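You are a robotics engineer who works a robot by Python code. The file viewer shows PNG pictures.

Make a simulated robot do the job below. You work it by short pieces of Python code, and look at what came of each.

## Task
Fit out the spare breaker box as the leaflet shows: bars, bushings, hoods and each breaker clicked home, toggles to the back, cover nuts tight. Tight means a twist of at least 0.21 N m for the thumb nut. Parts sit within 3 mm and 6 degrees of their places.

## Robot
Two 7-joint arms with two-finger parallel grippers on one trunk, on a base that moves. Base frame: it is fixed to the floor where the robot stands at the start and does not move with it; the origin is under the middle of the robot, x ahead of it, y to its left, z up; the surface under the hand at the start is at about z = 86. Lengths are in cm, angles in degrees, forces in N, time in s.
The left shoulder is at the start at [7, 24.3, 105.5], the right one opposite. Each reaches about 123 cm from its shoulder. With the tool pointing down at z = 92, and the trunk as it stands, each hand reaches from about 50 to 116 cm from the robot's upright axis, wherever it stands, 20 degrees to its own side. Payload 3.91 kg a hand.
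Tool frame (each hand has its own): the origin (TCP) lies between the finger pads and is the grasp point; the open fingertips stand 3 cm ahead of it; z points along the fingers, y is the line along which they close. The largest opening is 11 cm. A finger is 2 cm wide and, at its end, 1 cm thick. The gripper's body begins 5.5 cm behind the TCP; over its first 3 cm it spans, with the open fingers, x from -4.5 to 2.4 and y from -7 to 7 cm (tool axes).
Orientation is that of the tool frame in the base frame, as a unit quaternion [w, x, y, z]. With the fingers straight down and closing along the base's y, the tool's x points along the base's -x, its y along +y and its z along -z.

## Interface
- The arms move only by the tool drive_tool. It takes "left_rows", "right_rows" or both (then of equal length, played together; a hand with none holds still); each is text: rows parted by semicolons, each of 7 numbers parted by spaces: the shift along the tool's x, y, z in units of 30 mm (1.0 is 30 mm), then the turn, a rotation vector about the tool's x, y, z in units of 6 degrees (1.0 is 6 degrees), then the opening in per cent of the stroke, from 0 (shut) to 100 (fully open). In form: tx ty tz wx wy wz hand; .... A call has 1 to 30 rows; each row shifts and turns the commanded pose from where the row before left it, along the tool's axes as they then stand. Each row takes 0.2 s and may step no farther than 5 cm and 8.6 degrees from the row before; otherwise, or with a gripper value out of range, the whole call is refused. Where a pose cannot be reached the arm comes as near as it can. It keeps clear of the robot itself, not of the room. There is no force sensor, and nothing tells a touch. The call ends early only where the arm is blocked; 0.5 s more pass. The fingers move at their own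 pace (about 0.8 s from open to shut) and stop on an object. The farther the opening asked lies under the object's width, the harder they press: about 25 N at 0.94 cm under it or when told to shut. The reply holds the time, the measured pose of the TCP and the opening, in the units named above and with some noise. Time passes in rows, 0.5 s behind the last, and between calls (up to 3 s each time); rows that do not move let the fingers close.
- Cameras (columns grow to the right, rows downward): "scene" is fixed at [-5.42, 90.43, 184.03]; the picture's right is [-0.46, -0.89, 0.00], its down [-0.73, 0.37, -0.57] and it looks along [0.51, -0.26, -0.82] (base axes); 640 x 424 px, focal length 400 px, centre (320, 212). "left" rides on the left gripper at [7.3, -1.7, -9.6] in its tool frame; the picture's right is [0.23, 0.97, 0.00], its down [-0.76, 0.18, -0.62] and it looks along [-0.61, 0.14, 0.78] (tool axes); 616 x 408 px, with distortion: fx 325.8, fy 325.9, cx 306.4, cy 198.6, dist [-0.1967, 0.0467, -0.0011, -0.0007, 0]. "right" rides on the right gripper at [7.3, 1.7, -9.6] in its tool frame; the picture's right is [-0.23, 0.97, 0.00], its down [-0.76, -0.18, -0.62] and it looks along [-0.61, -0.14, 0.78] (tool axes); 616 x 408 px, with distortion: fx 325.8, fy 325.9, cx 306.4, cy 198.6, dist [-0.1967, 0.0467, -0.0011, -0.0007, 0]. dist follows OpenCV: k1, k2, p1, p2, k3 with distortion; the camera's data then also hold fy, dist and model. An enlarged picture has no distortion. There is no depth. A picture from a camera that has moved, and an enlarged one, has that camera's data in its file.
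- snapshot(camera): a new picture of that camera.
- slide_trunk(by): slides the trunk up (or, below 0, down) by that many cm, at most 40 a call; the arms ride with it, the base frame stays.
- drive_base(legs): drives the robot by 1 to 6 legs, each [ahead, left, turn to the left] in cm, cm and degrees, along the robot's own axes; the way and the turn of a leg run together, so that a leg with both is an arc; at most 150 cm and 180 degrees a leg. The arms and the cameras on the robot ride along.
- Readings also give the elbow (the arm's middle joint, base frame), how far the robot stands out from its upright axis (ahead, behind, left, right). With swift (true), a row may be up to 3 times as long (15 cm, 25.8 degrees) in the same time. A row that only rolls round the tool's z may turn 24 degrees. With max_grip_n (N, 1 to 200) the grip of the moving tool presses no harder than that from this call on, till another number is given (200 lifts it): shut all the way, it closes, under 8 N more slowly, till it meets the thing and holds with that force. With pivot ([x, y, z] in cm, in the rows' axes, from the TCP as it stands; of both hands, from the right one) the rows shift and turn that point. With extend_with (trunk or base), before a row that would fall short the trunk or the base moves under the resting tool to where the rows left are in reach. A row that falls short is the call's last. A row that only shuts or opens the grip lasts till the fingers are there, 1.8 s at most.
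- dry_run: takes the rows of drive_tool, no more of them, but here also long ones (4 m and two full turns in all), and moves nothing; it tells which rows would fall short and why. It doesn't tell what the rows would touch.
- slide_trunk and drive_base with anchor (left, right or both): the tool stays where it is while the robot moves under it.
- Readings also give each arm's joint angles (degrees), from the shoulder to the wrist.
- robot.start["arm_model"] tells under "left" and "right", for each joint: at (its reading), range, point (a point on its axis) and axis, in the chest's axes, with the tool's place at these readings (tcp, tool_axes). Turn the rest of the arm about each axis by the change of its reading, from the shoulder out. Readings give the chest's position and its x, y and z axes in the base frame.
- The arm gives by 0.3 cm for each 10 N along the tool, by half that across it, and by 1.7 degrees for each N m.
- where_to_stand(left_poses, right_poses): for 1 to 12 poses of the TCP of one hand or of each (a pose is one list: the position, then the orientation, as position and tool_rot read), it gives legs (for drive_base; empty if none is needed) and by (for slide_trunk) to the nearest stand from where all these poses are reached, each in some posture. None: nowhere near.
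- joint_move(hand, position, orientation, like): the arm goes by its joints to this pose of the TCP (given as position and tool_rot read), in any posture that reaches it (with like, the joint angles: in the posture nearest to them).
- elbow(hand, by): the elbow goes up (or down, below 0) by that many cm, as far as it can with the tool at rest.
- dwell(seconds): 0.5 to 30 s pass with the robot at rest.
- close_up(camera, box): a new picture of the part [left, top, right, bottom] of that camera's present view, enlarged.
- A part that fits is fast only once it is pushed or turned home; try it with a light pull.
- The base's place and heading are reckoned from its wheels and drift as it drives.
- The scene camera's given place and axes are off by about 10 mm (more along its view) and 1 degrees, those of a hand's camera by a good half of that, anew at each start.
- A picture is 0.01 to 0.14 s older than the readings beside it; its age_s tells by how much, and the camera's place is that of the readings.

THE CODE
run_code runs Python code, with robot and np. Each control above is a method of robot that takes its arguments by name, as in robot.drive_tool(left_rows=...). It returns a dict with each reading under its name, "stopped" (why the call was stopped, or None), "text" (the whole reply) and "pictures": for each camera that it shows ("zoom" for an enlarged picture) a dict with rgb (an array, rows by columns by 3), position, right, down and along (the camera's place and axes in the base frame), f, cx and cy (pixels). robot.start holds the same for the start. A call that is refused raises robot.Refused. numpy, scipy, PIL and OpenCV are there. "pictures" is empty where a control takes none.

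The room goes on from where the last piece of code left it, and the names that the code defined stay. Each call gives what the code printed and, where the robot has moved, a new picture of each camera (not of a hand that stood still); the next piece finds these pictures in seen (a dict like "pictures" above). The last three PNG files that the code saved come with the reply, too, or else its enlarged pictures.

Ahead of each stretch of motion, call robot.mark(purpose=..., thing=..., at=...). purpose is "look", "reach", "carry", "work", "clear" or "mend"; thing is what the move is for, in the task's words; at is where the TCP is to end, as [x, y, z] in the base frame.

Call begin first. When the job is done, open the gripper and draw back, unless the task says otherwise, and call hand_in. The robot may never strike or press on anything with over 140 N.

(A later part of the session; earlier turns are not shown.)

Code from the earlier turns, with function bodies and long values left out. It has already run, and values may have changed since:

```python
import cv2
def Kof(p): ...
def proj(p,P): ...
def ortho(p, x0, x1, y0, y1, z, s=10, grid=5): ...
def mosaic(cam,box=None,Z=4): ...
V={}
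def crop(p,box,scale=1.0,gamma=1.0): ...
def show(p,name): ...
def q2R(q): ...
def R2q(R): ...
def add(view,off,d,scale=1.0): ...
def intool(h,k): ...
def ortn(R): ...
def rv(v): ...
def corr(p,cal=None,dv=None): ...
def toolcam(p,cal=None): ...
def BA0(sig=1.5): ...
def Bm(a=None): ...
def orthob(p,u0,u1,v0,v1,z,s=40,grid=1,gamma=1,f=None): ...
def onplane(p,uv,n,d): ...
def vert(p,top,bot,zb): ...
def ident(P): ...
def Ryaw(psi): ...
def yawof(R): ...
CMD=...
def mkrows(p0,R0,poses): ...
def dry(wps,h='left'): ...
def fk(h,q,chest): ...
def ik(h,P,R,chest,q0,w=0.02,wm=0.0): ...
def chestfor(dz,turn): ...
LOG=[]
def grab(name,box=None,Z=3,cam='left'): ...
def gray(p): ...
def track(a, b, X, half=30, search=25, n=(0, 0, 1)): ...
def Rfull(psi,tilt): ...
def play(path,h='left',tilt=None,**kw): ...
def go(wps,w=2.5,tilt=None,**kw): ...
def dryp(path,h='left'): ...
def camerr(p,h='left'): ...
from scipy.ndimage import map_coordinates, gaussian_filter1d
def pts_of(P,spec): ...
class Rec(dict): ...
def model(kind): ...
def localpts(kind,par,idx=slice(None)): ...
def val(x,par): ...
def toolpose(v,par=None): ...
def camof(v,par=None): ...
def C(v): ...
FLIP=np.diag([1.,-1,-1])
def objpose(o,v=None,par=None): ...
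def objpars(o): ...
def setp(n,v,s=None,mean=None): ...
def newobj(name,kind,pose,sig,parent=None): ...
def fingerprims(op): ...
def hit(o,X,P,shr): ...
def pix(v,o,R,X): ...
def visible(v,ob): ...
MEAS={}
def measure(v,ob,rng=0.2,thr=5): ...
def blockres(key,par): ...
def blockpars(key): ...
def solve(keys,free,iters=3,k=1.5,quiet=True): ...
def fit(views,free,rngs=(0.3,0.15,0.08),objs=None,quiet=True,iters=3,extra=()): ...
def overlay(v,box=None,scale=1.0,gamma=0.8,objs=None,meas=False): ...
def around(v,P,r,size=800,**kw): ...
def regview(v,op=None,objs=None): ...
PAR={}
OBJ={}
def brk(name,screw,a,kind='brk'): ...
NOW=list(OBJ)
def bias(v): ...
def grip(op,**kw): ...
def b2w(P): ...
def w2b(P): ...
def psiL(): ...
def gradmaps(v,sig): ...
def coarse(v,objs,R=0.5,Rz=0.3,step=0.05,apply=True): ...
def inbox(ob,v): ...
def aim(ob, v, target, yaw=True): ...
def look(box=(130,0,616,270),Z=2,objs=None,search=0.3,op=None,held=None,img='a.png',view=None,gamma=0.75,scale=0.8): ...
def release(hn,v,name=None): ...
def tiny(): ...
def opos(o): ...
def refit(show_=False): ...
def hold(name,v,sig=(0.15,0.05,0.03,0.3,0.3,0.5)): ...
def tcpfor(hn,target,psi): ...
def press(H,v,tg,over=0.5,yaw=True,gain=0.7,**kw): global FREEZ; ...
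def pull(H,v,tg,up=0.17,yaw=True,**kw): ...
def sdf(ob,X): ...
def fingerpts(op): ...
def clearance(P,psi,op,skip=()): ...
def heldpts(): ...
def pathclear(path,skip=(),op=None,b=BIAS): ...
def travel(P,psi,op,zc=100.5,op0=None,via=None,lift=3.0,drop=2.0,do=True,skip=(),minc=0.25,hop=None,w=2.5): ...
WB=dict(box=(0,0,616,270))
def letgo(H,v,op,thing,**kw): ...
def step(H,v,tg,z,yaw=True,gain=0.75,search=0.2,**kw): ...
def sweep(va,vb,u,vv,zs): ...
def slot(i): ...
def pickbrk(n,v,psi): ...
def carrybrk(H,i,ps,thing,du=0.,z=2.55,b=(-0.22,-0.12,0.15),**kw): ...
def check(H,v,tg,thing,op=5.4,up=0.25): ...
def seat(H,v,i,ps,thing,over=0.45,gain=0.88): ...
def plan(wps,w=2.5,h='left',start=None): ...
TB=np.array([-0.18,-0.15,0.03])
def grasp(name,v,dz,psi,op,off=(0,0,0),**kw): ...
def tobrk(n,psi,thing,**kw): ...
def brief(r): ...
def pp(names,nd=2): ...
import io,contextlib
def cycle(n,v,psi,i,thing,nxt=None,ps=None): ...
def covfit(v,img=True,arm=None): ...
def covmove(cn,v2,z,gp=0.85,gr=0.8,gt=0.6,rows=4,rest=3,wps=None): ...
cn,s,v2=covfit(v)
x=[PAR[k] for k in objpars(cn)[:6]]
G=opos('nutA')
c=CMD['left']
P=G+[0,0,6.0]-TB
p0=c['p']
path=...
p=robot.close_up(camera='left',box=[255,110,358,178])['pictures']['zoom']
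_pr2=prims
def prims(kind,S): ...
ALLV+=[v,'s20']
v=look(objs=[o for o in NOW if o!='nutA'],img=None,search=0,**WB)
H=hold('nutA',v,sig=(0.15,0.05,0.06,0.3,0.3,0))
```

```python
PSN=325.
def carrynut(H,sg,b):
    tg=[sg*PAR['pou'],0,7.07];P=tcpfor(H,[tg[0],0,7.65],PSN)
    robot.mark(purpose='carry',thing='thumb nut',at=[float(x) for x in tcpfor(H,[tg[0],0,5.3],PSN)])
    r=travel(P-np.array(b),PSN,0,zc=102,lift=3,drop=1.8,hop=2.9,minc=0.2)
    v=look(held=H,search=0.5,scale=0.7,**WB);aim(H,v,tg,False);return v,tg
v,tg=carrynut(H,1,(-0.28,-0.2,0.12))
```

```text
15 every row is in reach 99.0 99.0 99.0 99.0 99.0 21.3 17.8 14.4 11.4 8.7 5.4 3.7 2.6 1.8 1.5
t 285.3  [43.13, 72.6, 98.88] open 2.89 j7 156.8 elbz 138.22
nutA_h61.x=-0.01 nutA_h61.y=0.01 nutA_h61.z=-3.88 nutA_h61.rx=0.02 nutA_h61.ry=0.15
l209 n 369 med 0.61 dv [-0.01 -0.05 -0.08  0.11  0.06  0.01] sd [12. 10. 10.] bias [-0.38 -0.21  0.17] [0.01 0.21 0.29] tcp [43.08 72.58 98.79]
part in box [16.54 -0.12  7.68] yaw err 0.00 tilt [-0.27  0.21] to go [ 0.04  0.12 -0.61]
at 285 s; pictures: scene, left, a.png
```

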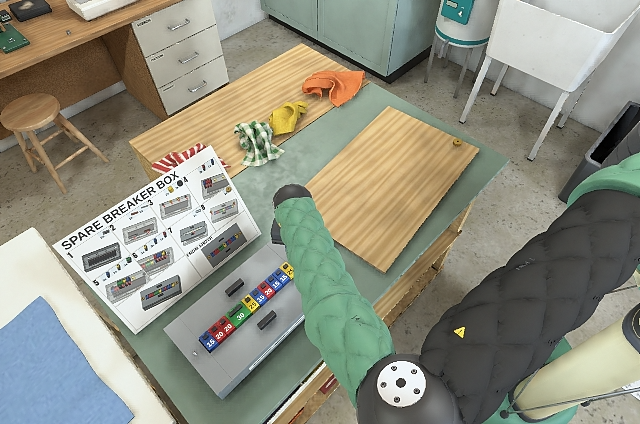

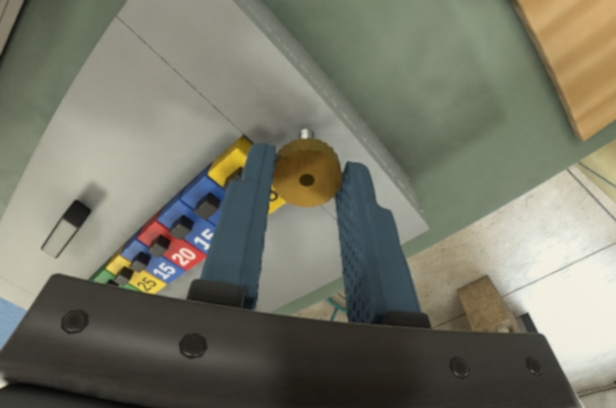

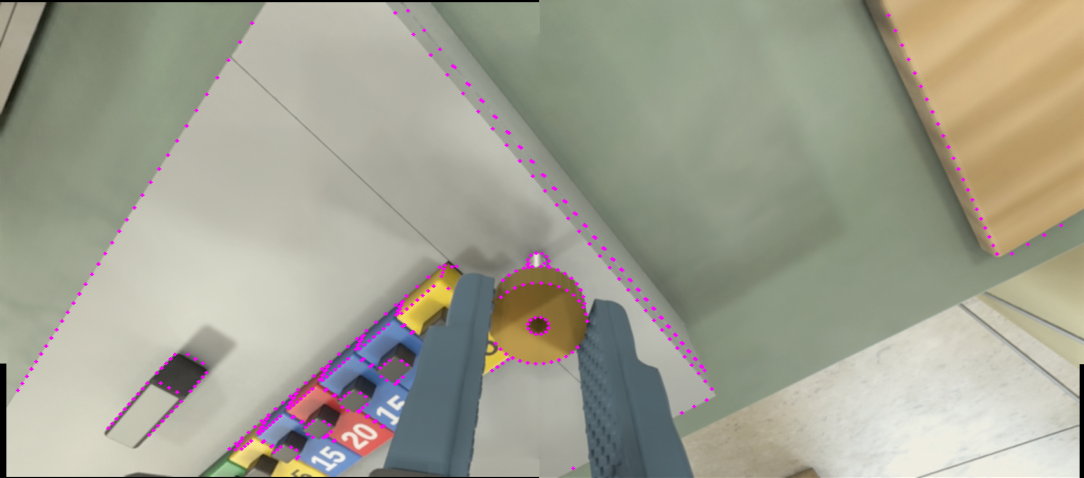

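```python
BOXO=lambda:[o for o in NOW if o=='box' or o.endswith('_b')]
V[v]['objs']=[o for o in V[v]['objs'] if o not in('tray','nutB')]
ALLV.append(v)
for rng in(0.12,0.08,0.06):
    fit([v,'s20'],lambda n:n.startswith(v+'.') or n.startswith('cover_b.'),(rng,),quiet=False)
pp(objpars('cover_b'),3);aim(H,v,tg,False)
for k in MEAS:
    if k[0]==v and k[1] in V[v]['objs']: r_=blockres(k,PAR);print(k[1],len(r_),'%.2f'%np.median(abs(r_)),end='; ')
V['z']=robot.close_up(camera='left',box=[215,110,395,229])['pictures']['zoom'];V['z']['cam']='left';V['z']['cx']-=0.5;V['z']['cy']-=0.5;V['z']['read']=V[v]['read'];regview('z',objs=V[v]['objs'])
for i in range(6): PAR['z.%d'%i]=PAR[v+'.%d'%i]
show(overlay('z',None,1.8,0.9),'a.png')
```

```text
n 741 med 0.39 npar 10
n 741 med 0.38 npar 10
n 739 med 0.37 npar 10
cover_b.x=-0.023 cover_b.y=-0.085 cover_b.z=3.736 cover_b.a=-0.022
part in box [16.54 -0.12  7.72] yaw err 0.00 tilt [-0.29  0.08] to go [ 0.04  0.12 -0.65]
b2_b 28 0.79; b3_b 29 0.75; b4_b 34 0.83; r2_b 35 0.65; y1_b 13 0.77; y2_b 19 1.09; nutA_h61 48 0.37; cover_b 135 0.41; box 10 0.66;
at 285 s; pictures: a.png
```

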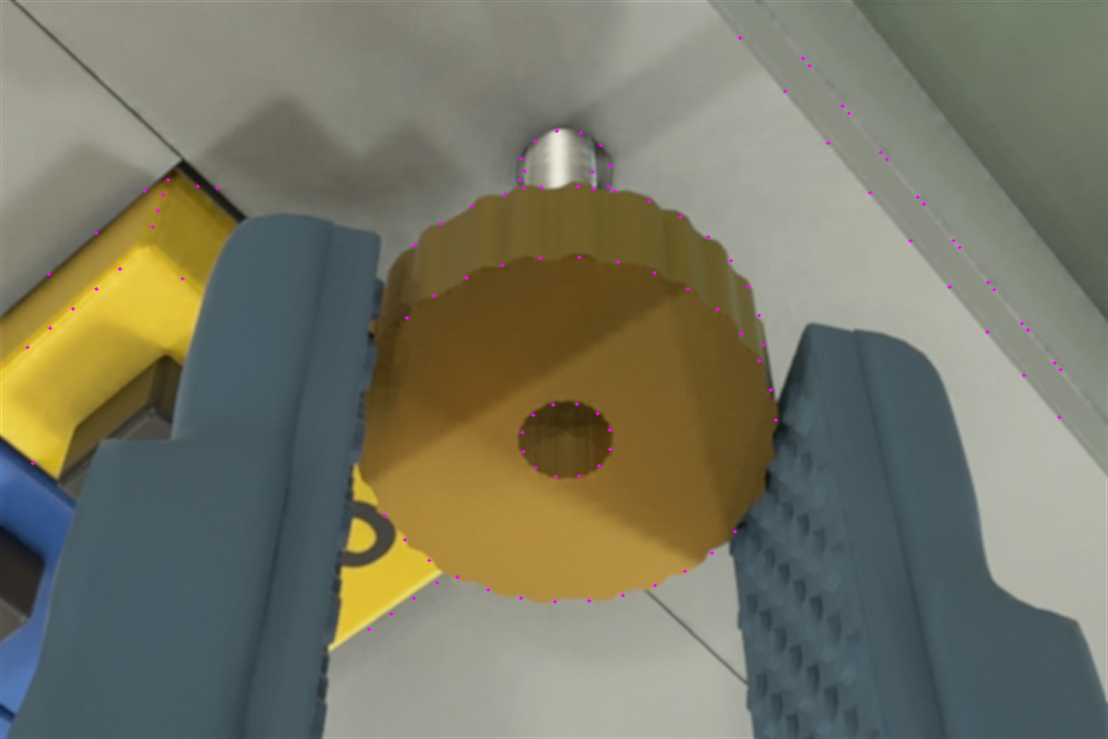

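```python
def NB(): return dict(box=(0,0,616,270),objs=BOXO())
v=step(H,v,tg,7.2,yaw=False,gain=0.6,**NB())
e=inbox(H,v)[0]-tg
if np.linalg.norm(e[:2])<0.09:
    FREEZ=bias(v)[0][2];v=step(H,v,tg,6.65,yaw=False,gain=0.6,**NB());print('force',(bias(v)[0][2]-FREEZ)/0.03)
show(around(v,objpose(H,v)[0]+[0,0,0.6],3,400,gamma=1),'a.png')
```

```text
part in box [16.54 -0.12  7.72] yaw err 0.00 tilt [-0.29  0.08] to go [ 0.03  0.07 -0.52]
t 286.1  [43.38, 72.47, 98.35] open 2.89 j7 157.0 elbz 138.61
nutA_h61.x=-0.01 nutA_h61.y=0.01 nutA_h61.z=-3.88 nutA_h61.rx=0.02 nutA_h61.ry=0.16
l210 n 317 med 0.46 dv [-0.05  0.09 -0.05 -0.    0.05 -0.03] sd [14. 10. 18.] bias [-0.21 -0.26  0.24] [-0.15  0.25  0.26] tcp [43.33 72.54 98.33]
part in box [16.67  0.1   7.23] yaw err 0.00 tilt [-0.37  0.08] to go [-0.09 -0.1  -0.16]
at 286 s; pictures: scene, left, a.png
```

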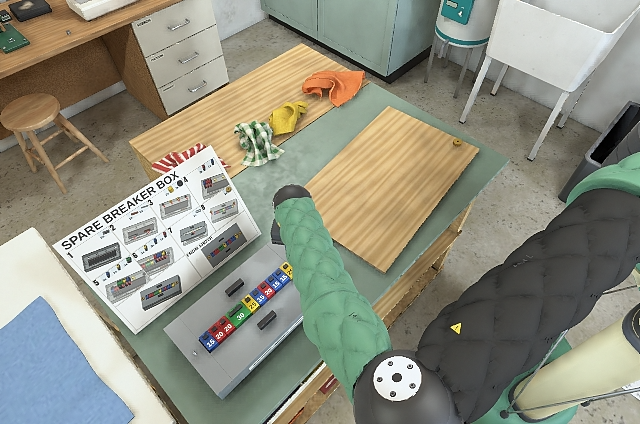

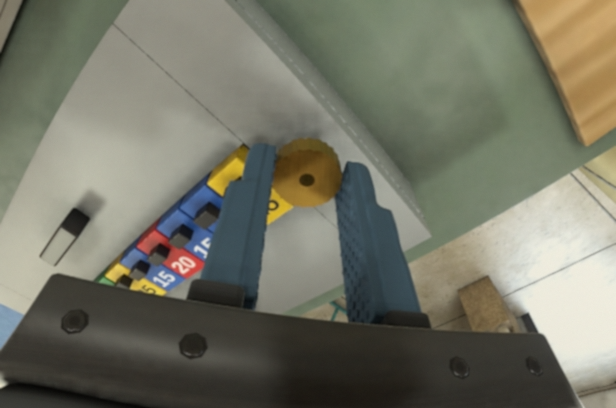

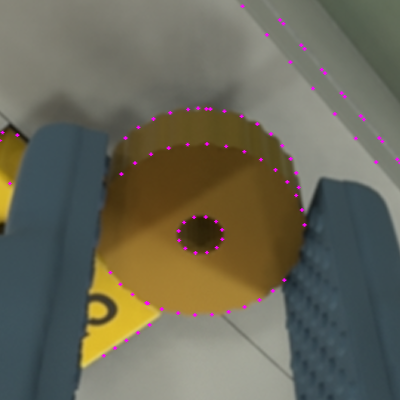

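```python
v=step(H,v,tg,7.1,yaw=False,gain=0.7,**NB())
e=inbox(H,v)[0]-tg
if np.linalg.norm(e[:2])<0.09:
    FREEZ=bias(v)[0][2];v=step(H,v,tg,6.6,yaw=False,gain=0.5,**NB());print('force',(bias(v)[0][2]-FREEZ)/0.03)
show(around(v,objpose(H,v)[0]+[0,0,0.6],3,300,gamma=1),'a.png')
```

```text
part in box [16.67  0.1   7.23] yaw err 0.00 tilt [-0.37  0.08] to go [-0.07 -0.07 -0.13]
t 286.8  [43.31, 72.7, 98.25] open 2.89 j7 156.9 elbz 138.61
nutA_h61.x=-0.01 nutA_h61.y=0.01 nutA_h61.z=-3.88 nutA_h61.rx=0.02 nutA_h61.ry=0.16
l211 n 314 med 0.43 dv [-0.03  0.04 -0.05 -0.03  0.05 -0.05] sd [13. 10. 18.] bias [-0.22 -0.24  0.21] [-0.11  0.26  0.26] tcp [43.24 72.59 98.18]
part in box [16.59  0.03  7.08] yaw err 0.00 tilt [-0.36  0.12] to go [-0.01 -0.03 -0.01]
part in box [16.59  0.03  7.08] yaw err 0.00 tilt [-0.36  0.12] to go [-0.   -0.01 -0.47]
t 287.7  [43.33, 72.49, 97.64] open 2.89 j7 157.1 elbz 138.54
nutA_h61.x=-0.01 nutA_h61.y=0.01 nutA_h61.z=-3.88 nutA_h61.rx=0.02 nutA_h61.ry=0.16
l212 n 303 med 0.45 dv [ 0.05 -0.03 -0.11 -0.04 -0.    0.04] sd [13.  9. 17.] bias [-0.19 -0.23  0.09] [-0.17  0.26  0.23] tcp [43.25 72.6  97.59]
part in box [16.59  0.04  6.48] yaw err 0.00 tilt [-0.38  0.07] to go [-0.01 -0.04  0.59]
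force -4.003666053831978
at 288 s; pictures: scene, left, a.png
```

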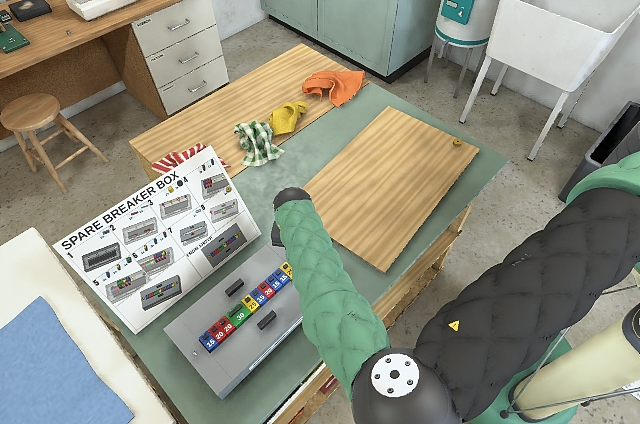

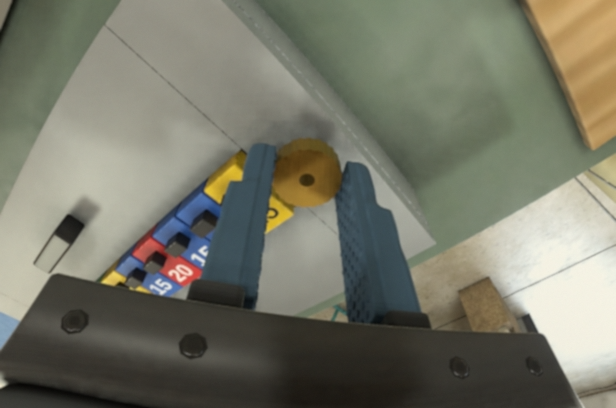

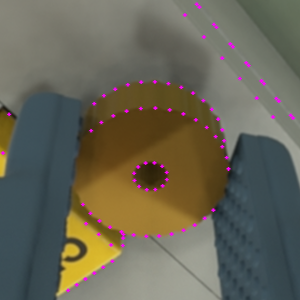

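```python
FREEZ=0.15
v=step(H,v,tg,5.95,yaw=False,gain=0.4,**NB());print('force',(bias(v)[0][2]-FREEZ)/0.03)
if bias(v)[0][2]-FREEZ<0.12:
    v=step(H,v,tg,5.5,yaw=False,gain=0.4,**NB());print('force',(bias(v)[0][2]-FREEZ)/0.03)
show(around(v,objpose(H,v)[0]+[0,0,0.6],3,300,gamma=1),'a.png')
```

```text
part in box [16.59  0.04  6.48] yaw err 0.00 tilt [-0.38  0.07] to go [-0.   -0.02 -0.53]
t 288.5  [43.23, 72.6, 97.2] open 2.89 j7 157.2 elbz 138.39
nutA_h61.x=-0.00 nutA_h61.y=0.01 nutA_h61.z=-3.87 nutA_h61.rx=0.02 nutA_h61.ry=0.16
l213 n 275 med 0.47 dv [-0.02 -0.11 -0.06 -0.04  0.05  0.01] sd [13.  9. 17.] bias [-0.25 -0.28  0.14] [-0.07  0.26  0.26] tcp [43.17 72.55 97.1 ]
part in box [16.61 -0.04  6.  ] yaw err 0.00 tilt [-0.35  0.16] to go [-0.03  0.04  1.07]
force -0.2950689345011406
part in box [16.61 -0.04  6.  ] yaw err 0.00 tilt [-0.35  0.16] to go [-0.01  0.02 -0.5 ]
t 289.0  [43.17, 72.59, 96.89] open 2.95 j7 157.1 elbz 138.52
nutA_h61.x=0.03 nutA_h61.y=0.01 nutA_h61.z=-3.88 nutA_h61.rx=0.02 nutA_h61.ry=0.17
l214 n 264 med 0.49 dv [-0.04  0.02 -0.01 -0.01  0.06 -0.06] sd [13.  9. 17.] bias [-0.24 -0.27  0.37] [-0.24  0.13  0.26] tcp [43.2  72.58 96.83]
part in box [16.63  0.02  5.72] yaw err 0.00 tilt [-0.29 -0.04] to go [-0.05 -0.02  1.35]
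force 7.201536106555012
at 289 s; pictures: scene, left, a.png
```

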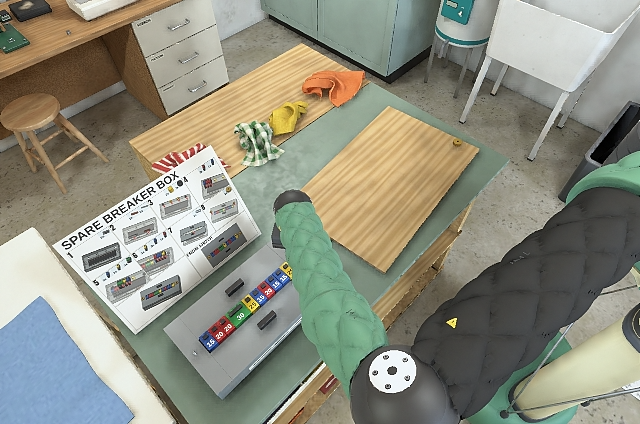

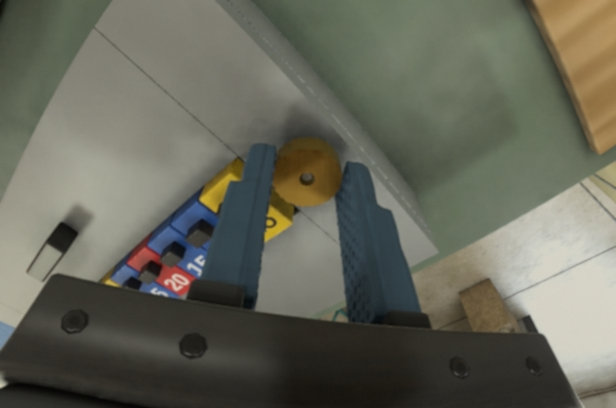

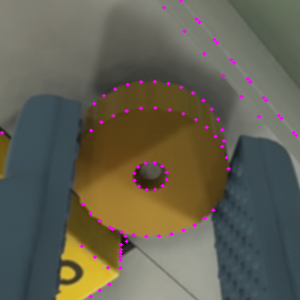

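```python
def knurl(H,v):
    z=robot.close_up(camera='left',box=[255,138,358,206])['pictures']['zoom'];z2=robot.close_up(camera='left',box=[255,150,358,218])['pictures']['zoom']
    out=[];o,R=camof(v);Po,Ro=objpose(H,v)
    for q,angs in((z,np.arange(-50,50,1.)),(z2,np.arange(135,225,1.))):
        q=dict(q);q.update(position=o,right=R[:,0],down=R[:,1],along=R[:,2],cx=q['cx']-.5,cy=q['cy']-.5)
        a=np.radians(angs);rr=np.arange(1.3,1.66,0.005)
        X=Po+np.stack([np.outer(np.cos(a),rr),np.outer(np.sin(a),rr),np.full((len(a),len(rr)),PAR['nh'])],-1).reshape(-1,3)@Ro.T
        uv=proj(q,X).astype(np.float32).reshape(len(a),len(rr),2);im=cv2.remap(q['rgb'],uv[...,0],uv[...,1],cv2.INTER_CUBIC).astype(float)
        g=np.linalg.norm(gaussian_filter1d(im,2.5,axis=1,order=1),axis=2)**4;e=(g*rr).sum(1)/g.sum(1)
        e=e-np.polyval(np.polyfit(a,e,3),a);out.append((a,e.clip(-.05,.05)))
    return out,z
def phase(out,N):
    c=[(e*np.exp(-1j*N*a)).mean() for a,e in out];s=sum(c);return np.degrees(-np.angle(s))/N,abs(s),[round(np.degrees(-np.angle(x))/N,1) for x in c]
out,z=knurl(H,v);sp={N:sum(abs((e*np.exp(-1j*N*a)).mean()) for a,e in out) for N in range(16,40)};NK=max(sp,key=sp.get);print(NK,phase(out,NK))
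def turn(psi,dz=0,rate=12,rest=0,**kw):
    c=CMD['left'];n=int(np.ceil(abs(psi-c['psi'])/rate))+1
    wts=np.ones(n);wts[0]=wts[-1]=0.5 if n>2 else 1;f=np.cumsum(wts)/wts.sum()
    path=np.array([np.r_[c['p']+[0,0,dz*t],c['psi']+(psi-c['psi'])*t,c['g']] for t in list(f)+[1]*rest]);return play(path,**kw)
def nutlook(H,img=True):
    setp(H+'.z',PAR[H+'.z'],0.05)
    v=look(held=H,img=None,search=0.2,**NB());P,a,tl=inbox(H,v);out,z=knurl(H,v)
    print('nut',P.round(3),'tilt',tl,'knurl',phase(out,NK),'yaw lag %.2f'%bias(v)[1][2],'tips z %.2f'%(w2b(toolpose(v)[0])[2]-3))
    if img: show(z['rgb'][::2,::2],'a.png')
    return v
robot.mark(purpose='work',thing='thumb nut',at=[float(x) for x in tcpfor(H,[tg[0],0,5.3],PSN)])
r=turn(250,rate=12)
v=nutlook(H)
```

```text
20 (np.float64(-2.4638727383277264), np.float64(0.005746932806233875), [np.float64(1.4), np.float64(-5.3)])
t 291.0  [43.17, 72.59, 96.86] open 2.91 j7 82.6 elbz 139.08
nutA_h61.x=0.03 nutA_h61.y=0.01 nutA_h61.z=-3.87 nutA_h61.rx=-0.01 nutA_h61.ry=0.20
l215 n 170 med 0.37 dv [-0.04 -0.06 -0.1   0.01  0.02  0.14] sd [13. 12. 13.] bias [-0.25 -0.25  0.29] [-0.09 -0.07  0.73] tcp [43.18 72.59 96.75]
nut [16.62 -0.01  5.65] tilt [0.15 0.05] knurl (np.float64(0.7507410261472391), np.float64(0.008626173353948444), [np.float64(-0.4), np.float64(2.4)]) yaw lag 0.73 tips z 6.52
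at 291 s; pictures: scene, left, a.png
```

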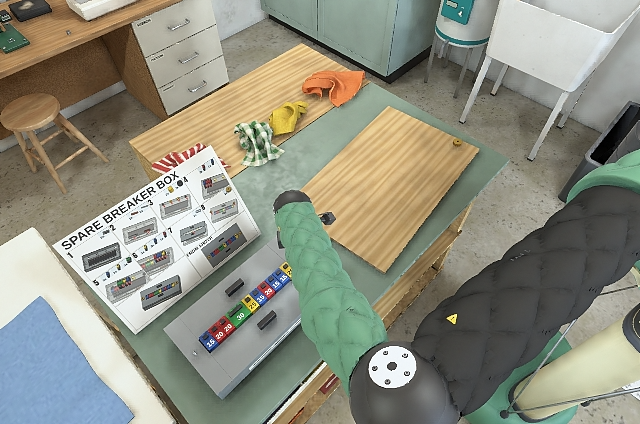

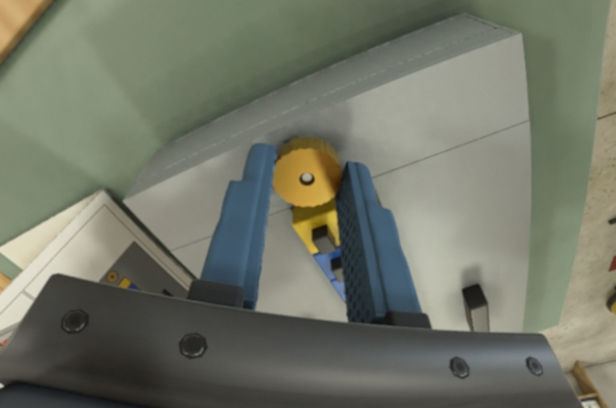

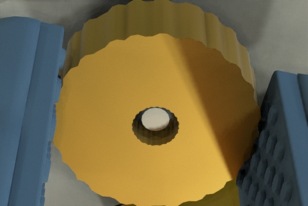

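```python
out,z=knurl(H,v);sp={N:round(sum(abs((e*np.exp(-1j*N*a)).mean()) for a,e in out),4) for N in range(18,34)};print(sp);NK=max(sp,key=sp.get);print(NK,phase(out,NK))
r=turn(78,dz=-0.13,rate=14)
v=nutlook(H)
```

```text
{18: np.float64(0.0108), 19: np.float64(0.0119), 20: np.float64(0.01), 21: np.float64(0.0057), 22: np.float64(0.0031), 23: np.float64(0.0062), 24: np.float64(0.0083), 25: np.float64(0.0081), 26: np.float64(0.0058), 27: np.float64(0.0055), 28: np.float64(0.0061), 29: np.float64(0.006), 30: np.float64(0.0059), 31: np.float64(0.0053), 32: np.float64(0.0043), 33: np.float64(0.0032)}
19 (np.float64(-2.8989707507473694), np.float64(0.005117297625392727), [np.float64(0.0), np.float64(-6.8)])
t 294.1  [43.22, 72.57, 96.72] open 2.91 j7 -89.2 elbz 139.94
nutA_h61.x=0.02 nutA_h61.y=0.01 nutA_h61.z=-3.86 nutA_h61.rx=0.01 nutA_h61.ry=0.14
l216 n 196 med 0.60 dv [-0.09 -0.19 -0.08  0.06 -0.08  0.26] sd [10.  8. 16.] bias [-0.29 -0.34  0.34] [-0.09 -0.14  0.95] tcp [43.15 72.51 96.67]
nut [16.64 -0.06  5.58] tilt [ 0.02 -0.25] knurl (np.float64(1.576813074446774), np.float64(0.0062667048881491026), [np.float64(-1.9), np.float64(4.1)]) yaw lag 0.95 tips z 6.44
at 294 s; pictures: scene, left, a.png
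```

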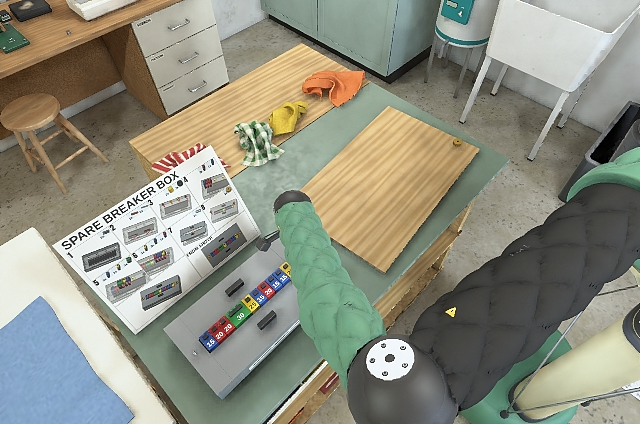

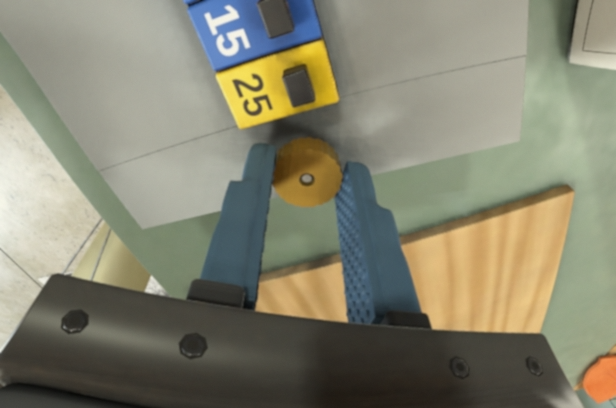

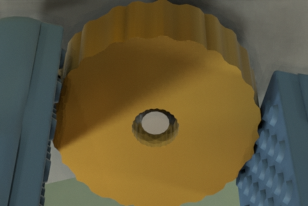

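```python
def nutview(H,v,s=130,r=1.75,z=None):
    Po,Ro=objpose(H,v);z=PAR['nh'] if z is None else z
    return orthob(C(v),-r,r,-r,r,z,s=s,grid=0,f=lambda P:Po+P@Ro.T)
def polar(H,v,r0=1.25,r1=1.7):
    Po,Ro=objpose(H,v);a=np.radians(np.arange(-90,270,0.35));rr=np.arange(r1,r0,-0.005)
    X=Po+np.stack([np.outer(rr,np.cos(a)),np.outer(rr,np.sin(a)),np.full((len(rr),len(a)),PAR['nh'])],-1).reshape(-1,3)@Ro.T
    uv=proj(C(v),X).astype(np.float32).reshape(len(rr),len(a),2);return cv2.remap(V[v]['rgb'],uv[...,0],uv[...,1],cv2.INTER_CUBIC)
show(np.hstack([nutview(H,k,s=400,r=0.45) for k in('l214','l215','l216')]),'a.png')
show(np.vstack([polar(H,k) for k in('l212','l214','l215','l216')]),'b.png')
```

```text
at 294 s; pictures: a.png, b.png
```

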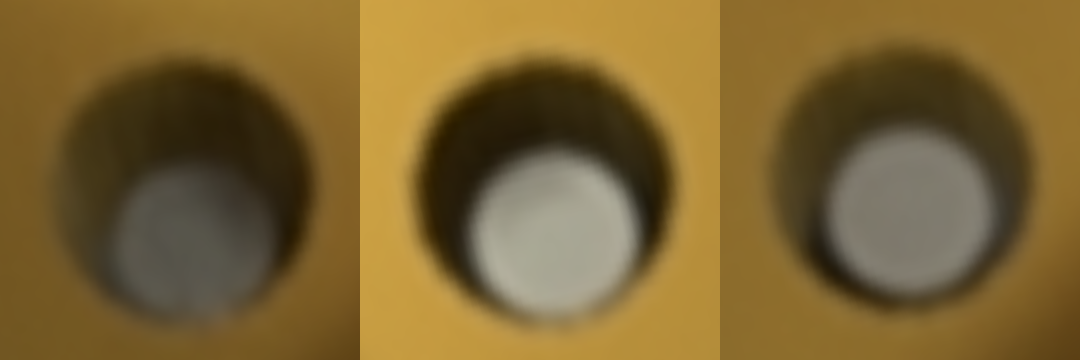

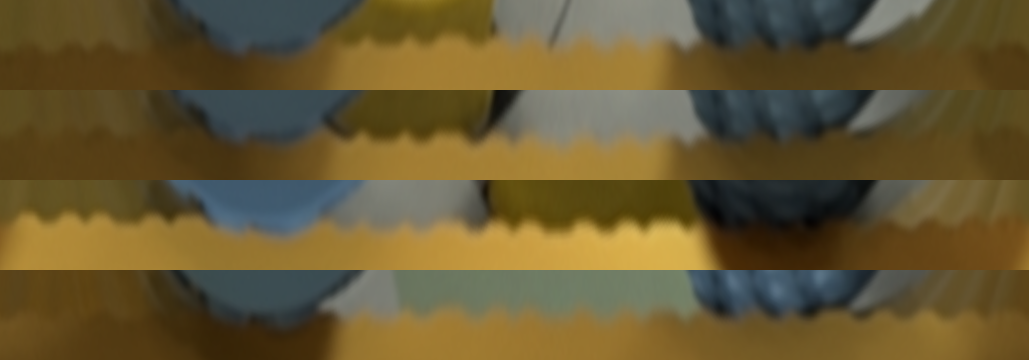

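```python
def edgeprof(H,v):
    z=robot.close_up(camera='left',box=[255,150,358,218])['pictures']['zoom'];o,R=camof(v);Po,Ro=objpose(H,v)
    q=dict(z);q.update(position=o,right=R[:,0],down=R[:,1],along=R[:,2],cx=q['cx']-.5,cy=q['cy']-.5)
    a=np.radians(np.arange(128,232,0.25));rr=np.arange(1.36,1.62,0.004)
    X=Po+np.stack([np.outer(np.cos(a),rr),np.outer(np.sin(a),rr),np.full((len(a),len(rr)),PAR['nh'])],-1).reshape(-1,3)@Ro.T
    uv=proj(q,X).astype(np.float32).reshape(len(a),len(rr),2);im=cv2.remap(q['rgb'],uv[...,0],uv[...,1],cv2.INTER_CUBIC).astype(float)
    g=np.linalg.norm(gaussian_filter1d(im,2.5,axis=1,order=1),axis=2)**6;e=(g*rr).sum(1)/g.sum(1);e=(e-gaussian_filter1d(e,30)).clip(-.04,.04)
    top=orthob(q,-.45,.45,-.45,.45,PAR['nh'],s=200,grid=0,f=lambda P:Po+P@Ro.T)
    return e,im.transpose(1,0,2)[::-1].astype(np.uint8),top
def slip(e0,e1,M=24):
    sc=[np.corrcoef(e0[M:-M],e1[M+k:len(e1)-M+k])[0,1] for k in range(-M,M+1)];j=int(np.argmax(sc));return (j-M)*0.25,round(sc[j],2),round(sc[M],2)
EP=[edgeprof(H,v)]
def nutlook(H):
    setp(H+'.z',PAR[H+'.z'],0.05)
    with contextlib.redirect_stdout(io.StringIO()): v=look(held=H,img=None,search=0.2,**NB())
    P,a,tl=inbox(H,v);EP.append(edgeprof(H,v));b,br=bias(v)
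    print(v,'psi %.0f'%CMD['left']['psi'],'nut',P.round(3),'tilt',tl,'slip',slip(EP[-2][0],EP[-1][0]),'yaw lag %.2f'%br[2],'bias',b,'tips z %.2f'%(w2b(toolpose(v)[0])[2]-3))
    L=EP[-3:];A=np.vstack([x[1] for x in L]);Bq=np.hstack([x[2] for x in L]);im=np.zeros((max(A.shape[0],Bq.shape[0]),A.shape[1]+Bq.shape[1],3),np.uint8);im[:A.shape[0],:A.shape[1]]=A;im[:Bq.shape[0],A.shape[1]:]=Bq;show(im,'a.png')
    return v
r=turn(4,dz=0,rate=14)
v=nutlook(H)
```

```text
t 295.8  [43.22, 72.58, 96.69] open 2.91 j7 -163.4 elbz 140.34
l217 psi 4 nut [16.61 -0.13  5.61] tilt [-0.11 -0.25] slip (0.25, np.float64(0.92), np.float64(0.92)) yaw lag 0.57 bias [-0.39 -0.32  0.35] tips z 6.46
at 296 s; pictures: scene, left, a.png
```

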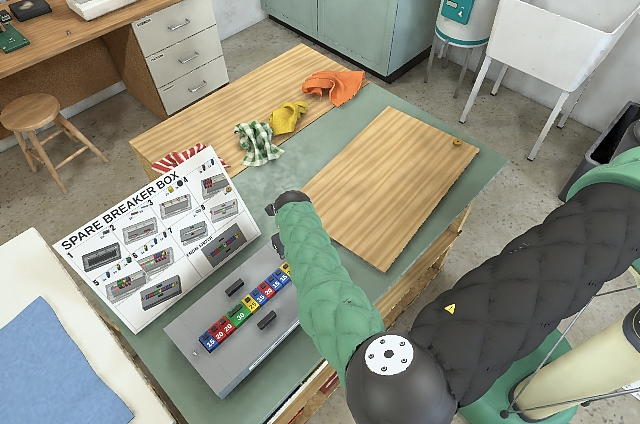

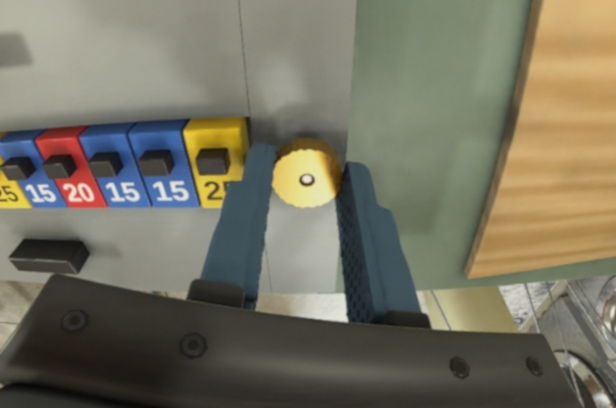

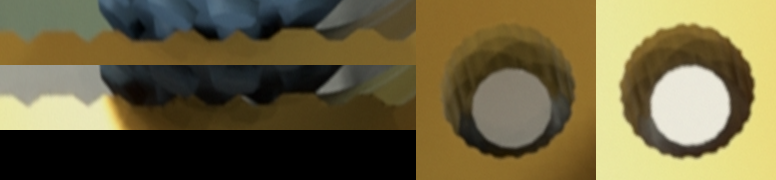

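```python
def edgeprof(H,v):
    z=robot.close_up(camera='left',box=[255,150,358,218])['pictures']['zoom'];o,R=camof(v);Po,_=objpose(H,v);Ro=toolpose(v)[1]@FLIP
    q=dict(z);q.update(position=o,right=R[:,0],down=R[:,1],along=R[:,2],cx=q['cx']-.5,cy=q['cy']-.5)
    a=np.radians(np.arange(125,232,0.25));rr=np.arange(1.36,1.62,0.004)
    X=Po+np.stack([np.outer(np.cos(a),rr),np.outer(np.sin(a),rr),np.full((len(a),len(rr)),PAR['nh'])],-1).reshape(-1,3)@Ro.T
    uv=proj(q,X).astype(np.float32).reshape(len(a),len(rr),2);im=cv2.remap(q['rgb'],uv[...,0],uv[...,1],cv2.INTER_CUBIC).astype(float)
    g=np.linalg.norm(gaussian_filter1d(im,2.5,axis=1,order=1),axis=2)**6;e=(g*rr).sum(1)/g.sum(1);e=(e-gaussian_filter1d(e,30)).clip(-.04,.04)
    top=orthob(q,-.45,.45,-.45,.45,PAR['nh'],s=200,grid=0,f=lambda P:Po+P@Ro.T)
    return e,im.transpose(1,0,2)[::-1].astype(np.uint8),top
EP=[edgeprof(H,v)]
def regrip(psi,dz,unload=0.3,up=1.0,dxy=(0,0),op=3.7,**kw):
    c=CMD['left'];p=c['p'];a=c['psi'];g=op/11*100;R_=[]
    R_.append(np.r_[p+[0,0,unload],a,0]);R_.append(np.r_[p+[0,0,unload],a,g]);R_.append(np.r_[p+[0,0,unload+up],a+5,g])
    n=int(np.ceil((psi-10-a)/22))
    for i in range(1,n+1): R_.append(np.r_[p+[0,0,unload+up],a+5+(psi-10-a)*i/n,g])
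    pe=p+[dxy[0],dxy[1],dz]
    R_+=[np.r_[(p+[0,0,unload+up]+pe)/2,psi,g],np.r_[pe,psi,g],np.r_[pe,psi,g],np.r_[pe,psi,0]]
    return play(np.array(R_),**kw)
r=regrip(335,0.17,max_grip_n=16)
setp(H+'.z',PAR[H+'.z'],0.3);setp(H+'.x',PAR[H+'.x'],0.2);fitv=None
def nutlook(H,wide=False):
    setp(H+'.z',PAR[H+'.z'],0.3 if wide else 0.05);setp(H+'.x',PAR[H+'.x'],0.2 if wide else 0.05)
    with contextlib.redirect_stdout(io.StringIO()):
        v=look(held=None,img=None,search=0.25,**NB())
        if wide:
            Pt,Rt=toolpose(v);x=(Rt@FLIP).T@(b2w(NUTP)-Pt);setp(H+'.x',x[0],0.1);setp(H+'.z',x[2],0.1)
        fit([v],lambda n:n.startswith(H+'.'),(0.25,0.12,0.06),objs=[H])
    P,a,tl=inbox(H,v);EP.append(edgeprof(H,v));b,br=bias(v);NUTP[:]=P
    print(v,'psi %.0f'%CMD['left']['psi'],'nut',P.round(3),'in tool',[round(PAR[H+'.'+k],2) for k in 'xyz'],'tilt',tl,'slip',slip(EP[-2][0],EP[-1][0]),'yaw lag %.2f'%br[2],'bias',b,'tips z %.2f'%(w2b(toolpose(v)[0])[2]-3))
    L=EP[-3:];A=np.vstack([x[1] for x in L]);Bq=np.hstack([x[2] for x in L]);im=np.zeros((max(A.shape[0],Bq.shape[0]),A.shape[1]+Bq.shape[1],3),np.uint8);im[:A.shape[0],:A.shape[1]]=A;im[:Bq.shape[0],A.shape[1]:]=Bq;show(im,'a.png')
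    return v
NUTP=np.array([16.6,0,5.62])
v=nutlook(H,True)
```

```text
t 301.0  [43.24, 72.58, 96.64] open 2.9 j7 167.3 elbz 138.28
l218 psi 335 nut [16.61  0.01  5.63] in tool [np.float64(0.13), np.float64(0.02), np.float64(-3.73)] tilt [-0.55  0.14] slip (-2.5, np.float64(0.38), np.float64(0.18)) yaw lag 0.30 bias [-0.32 -0.23  0.09] tips z 6.36
at 301 s; pictures: scene, left, a.png
```

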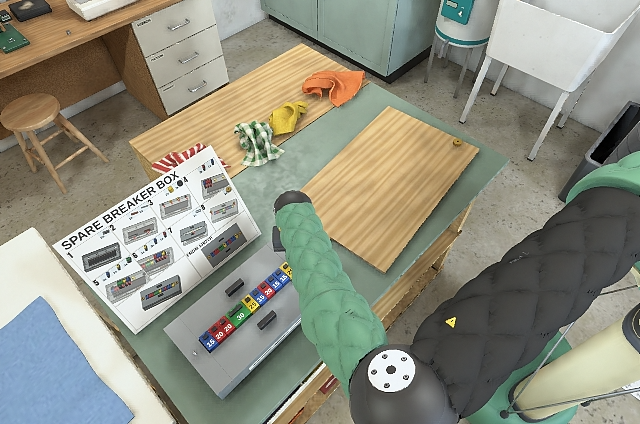

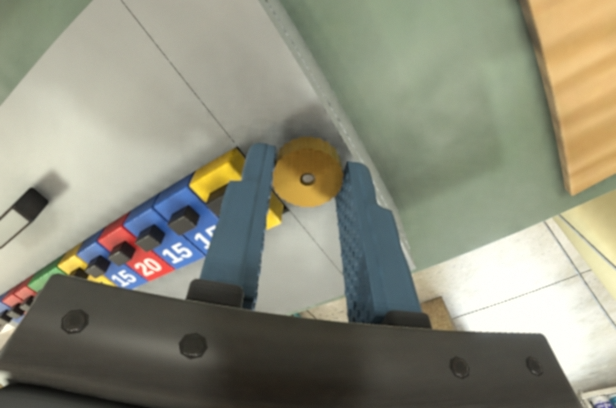

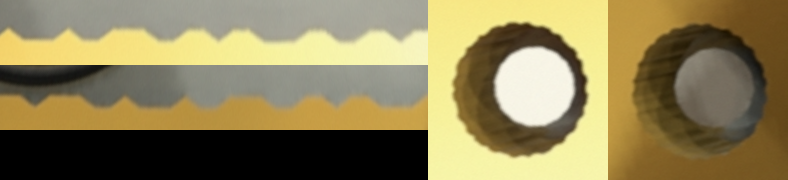

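```python
def turn(psi,px=0.,rate=18,rest=0,**kw):
    c=CMD['left'];n=int(np.ceil(abs(psi-c['psi'])/rate))+1
    wts=np.ones(n);wts[0]=wts[-1]=0.5 if n>2 else 1;d=(psi-c['psi'])*wts/wts.sum()
    rows='; '.join(['0 0 0 0 0 %.5f 0'%(-x/6) for x in d]+['0 0 0 0 0 0 0']*rest)
    if abs(px)>0.02: kw['pivot']=[float(px),0.,0.]
    else: px=0
    r=robot.drive_tool(left_rows=rows,**kw)
    ctr=c['p']+c['R'][:,0]*px;R=Ryaw(psi);c.update(p=ctr-R[:,0]*px,R=R,psi=float(psi));brief(r);LOG[-1]['cmd']=dict(c)
    if r['stopped']: print(r['text'])
    return r
r=turn(4,px=PAR[H+'.x']-0.01)
v=nutlook(H)
```

```text
t 305.5  [43.13, 72.5, 96.56] open 2.9 j7 -163.3 elbz 140.55
l219 psi 4 nut [16.62  0.01  5.61] in tool [np.float64(0.1), np.float64(0.02), np.float64(-3.71)] tilt [-0.27 -0.09] slip (2.0, np.float64(0.68), np.float64(0.4)) yaw lag 0.41 bias [-0.31 -0.25  0.05] tips z 6.32
at 305 s; pictures: scene, left, a.png
```

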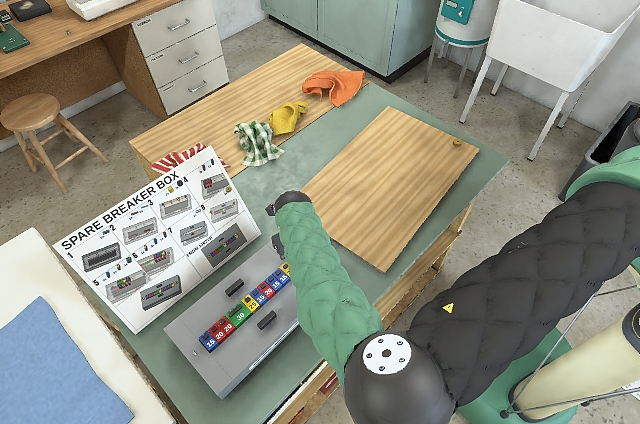

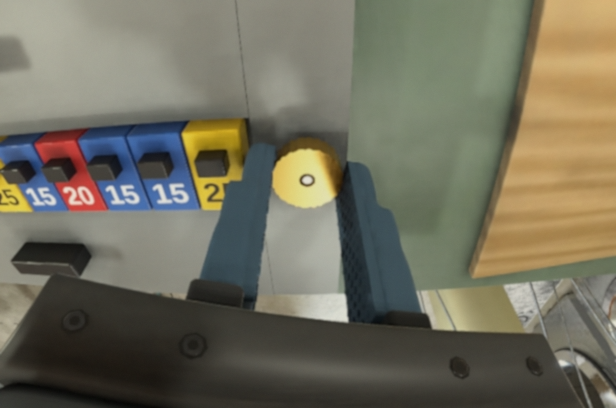

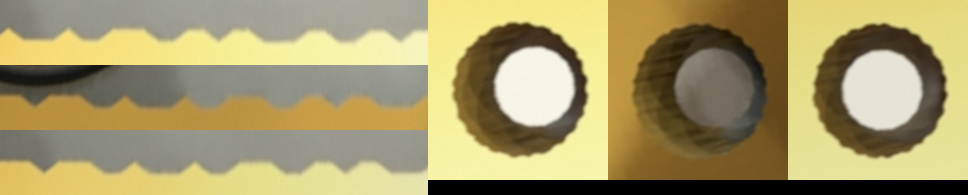

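```python
def stroke(H,psi0,psi1,tips,first=False):
    global v
    c=CMD['left'];px=PAR[H+'.x']-0.01;dxy=(c['R'][:,0]*px)[:2]
    tz=w2b(toolpose(v)[0])[2]-3;free=tz+(0.1-bias(v)[0][2])
    regrip(psi0,tips-free,unload=max(0.05,6.55-free),dxy=dxy,up=0.95)
    v=nutlook(H,True)
    assert abs(PAR[H+'.x'])<0.4 and 2.75<LOG[-1]['left_opening']<3.1
    turn(psi1,px=PAR[H+'.x']-0.01);v=nutlook(H)
stroke(H,335,4,6.42)
```

```text
t 311.0  [43.27, 72.59, 96.62] open 2.9 j7 167.4 elbz 138.45
l220 psi 335 nut [16.61  0.04  5.55] in tool [np.float64(0.03), np.float64(0.03), np.float64(-3.8)] tilt [0.03 0.05] slip (-0.5, np.float64(0.57), np.float64(0.56)) yaw lag 0.37 bias [-0.34 -0.22  0.02] tips z 6.34
t 315.5  [43.27, 72.61, 96.54] open 2.9 j7 -163.2 elbz 139.95
l221 psi 4 nut [16.62  0.05  5.52] in tool [np.float64(0.03), np.float64(0.03), np.float64(-3.81)] tilt [-0.31  0.22] slip (-0.25, np.float64(0.92), np.float64(0.91)) yaw lag 0.22 bias [-0.28 -0.26  0.01] tips z 6.33
at 315 s; pictures: scene, a.png
```

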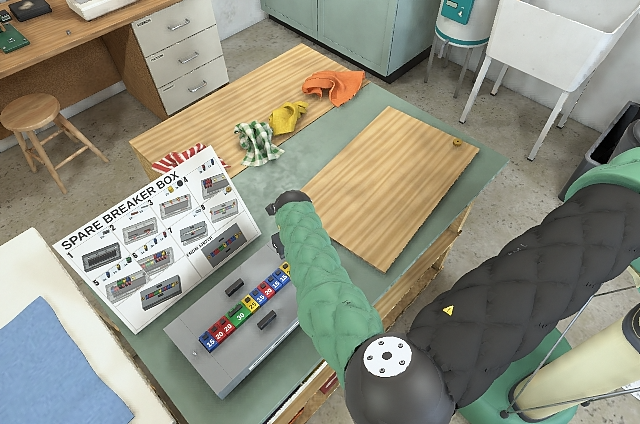

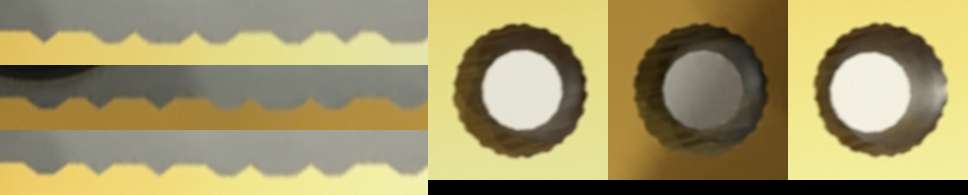

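```python
def stroke(H,psi0,psi1,tips):
    global v
    c=CMD['left'];px=PAR[H+'.x']-0.01;dxy=(c['R'][:,0]*px)[:2]
    tz=w2b(toolpose(v)[0])[2]-3;free=tz+(0.04-bias(v)[0][2])
    regrip(psi0,tips-free,unload=max(0.05,6.55-free),dxy=dxy,up=0.95)
    v=nutlook(H,True)
    assert abs(PAR[H+'.x'])<0.4 and 2.75<LOG[-1]['left_opening']<3.1
    turn(psi1,px=PAR[H+'.x']-0.01);v=nutlook(H)
stroke(H,335,4,6.38)
```

```text
t 320.7  [43.28, 72.59, 96.69] open 2.9 j7 167.4 elbz 138.52
l222 psi 335 nut [16.7   0.04  5.46] in tool [np.float64(0.06), np.float64(0.02), np.float64(-3.94)] tilt [-0.32  0.28] slip (-1.0, np.float64(0.66), np.float64(0.6)) yaw lag 0.34 bias [-0.32 -0.3   0.06] tips z 6.40
t 325.1  [43.2, 72.48, 96.67] open 2.94 j7 -163.1 elbz 140.12
l223 psi 4 nut [16.68 -0.01  5.4 ] in tool [np.float64(0.07), np.float64(0.02), np.float64(-3.96)] tilt [-0.49  0.32] slip (-0.75, np.float64(1.0), np.float64(0.94)) yaw lag 0.79 bias [-0.37 -0.31  0.03] tips z 6.37
at 325 s; pictures: scene, a.png
```

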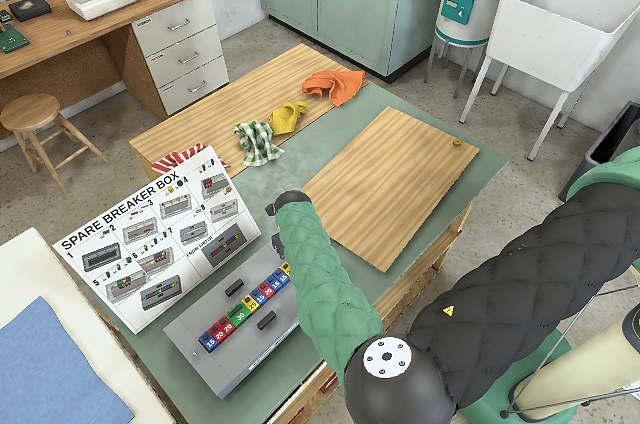

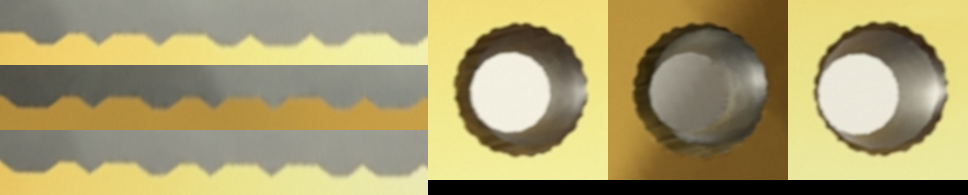

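```python
stroke(H,335,130,6.33)
```

```text
t 330.6  [43.23, 72.48, 96.63] open 2.94 j7 167.5 elbz 137.77
l224 psi 335 nut [16.59  0.02  5.37] in tool [np.float64(0.04), np.float64(0.02), np.float64(-3.91)] tilt [-0.4   0.01] slip (-1.0, np.float64(0.79), np.float64(0.69)) yaw lag 0.47 bias [-0.41 -0.17 -0.01] tips z 6.28
t 333.7  [43.23, 72.51, 96.73] open 2.93 j7 -36.8 elbz 139.47
l225 psi 130 nut [16.6  -0.03  5.33] in tool [np.float64(0.2), np.float64(0.03), np.float64(-4.01)] tilt [ 0.03 -0.15] slip (-1.0, np.float64(0.75), np.float64(0.7)) yaw lag 0.57 bias [-0.32 -0.31  0.05] tips z 6.34
at 334 s; pictures: scene, left, a.png
```

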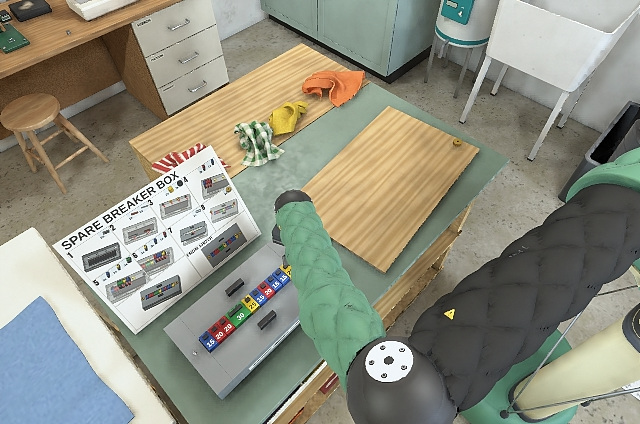

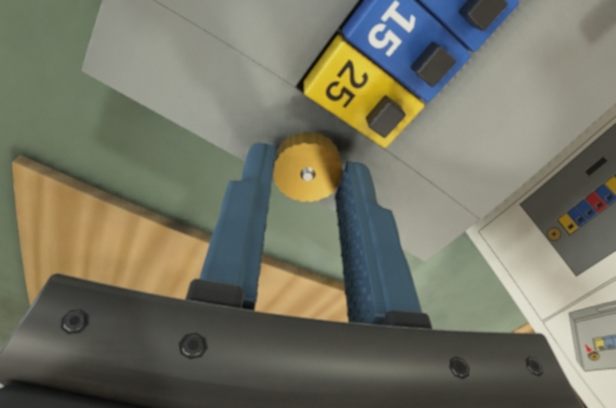

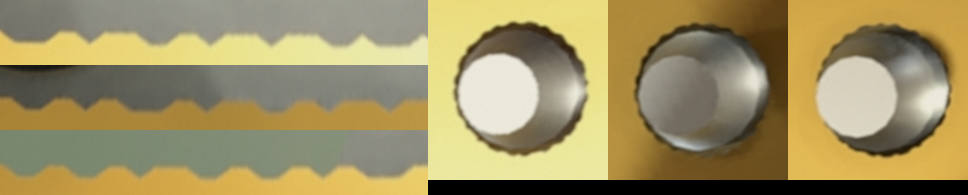

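```python
def finalturn(H,d=22):
    c=CMD['left'];px=PAR[H+'.x']-0.01
    rows='; '.join(['0 0 0 0 0 0 0']*2+['0 0 0 0 0 %.5f 0'%(d/5/6)]*5)
    r=robot.drive_tool(left_rows=rows,pivot=[float(px),0.,0.],max_grip_n=25)
    psi=c['psi']-d;ctr=c['p']+c['R'][:,0]*px;R=Ryaw(psi);c.update(p=ctr-R[:,0]*px,R=R,psi=float(psi));brief(r);LOG[-1]['cmd']=dict(c)
    return nutlook(H)
def slipw(e0,e1,lo=-10,hi=45):
    out=[]
    for k in range(lo*4,hi*4):
        a,b=(e0[:len(e0)-k],e1[k:]) if k>=0 else (e0[-k:],e1[:k]);out.append((np.corrcoef(a,b)[0,1],k/4))
    return sorted(out)[-1]
v=finalturn(H)
print(slipw(EP[-2][0],EP[-1][0],-45,45))
```

```text
t 335.3  [43.18, 72.53, 96.73] open 2.88 j7 -58.7 elbz 139.47
l226 psi 108 nut [16.58 -0.07  5.32] in tool [np.float64(0.18), np.float64(0.01), np.float64(-4.02)] tilt [-0.39 -0.  ] slip (4.0, np.float64(0.74), np.float64(-0.1)) yaw lag 1.03 bias [-0.36 -0.3   0.04] tips z 6.33
(np.float64(0.9837836532406211), 18.75)
at 335 s; pictures: scene, left, a.png
```

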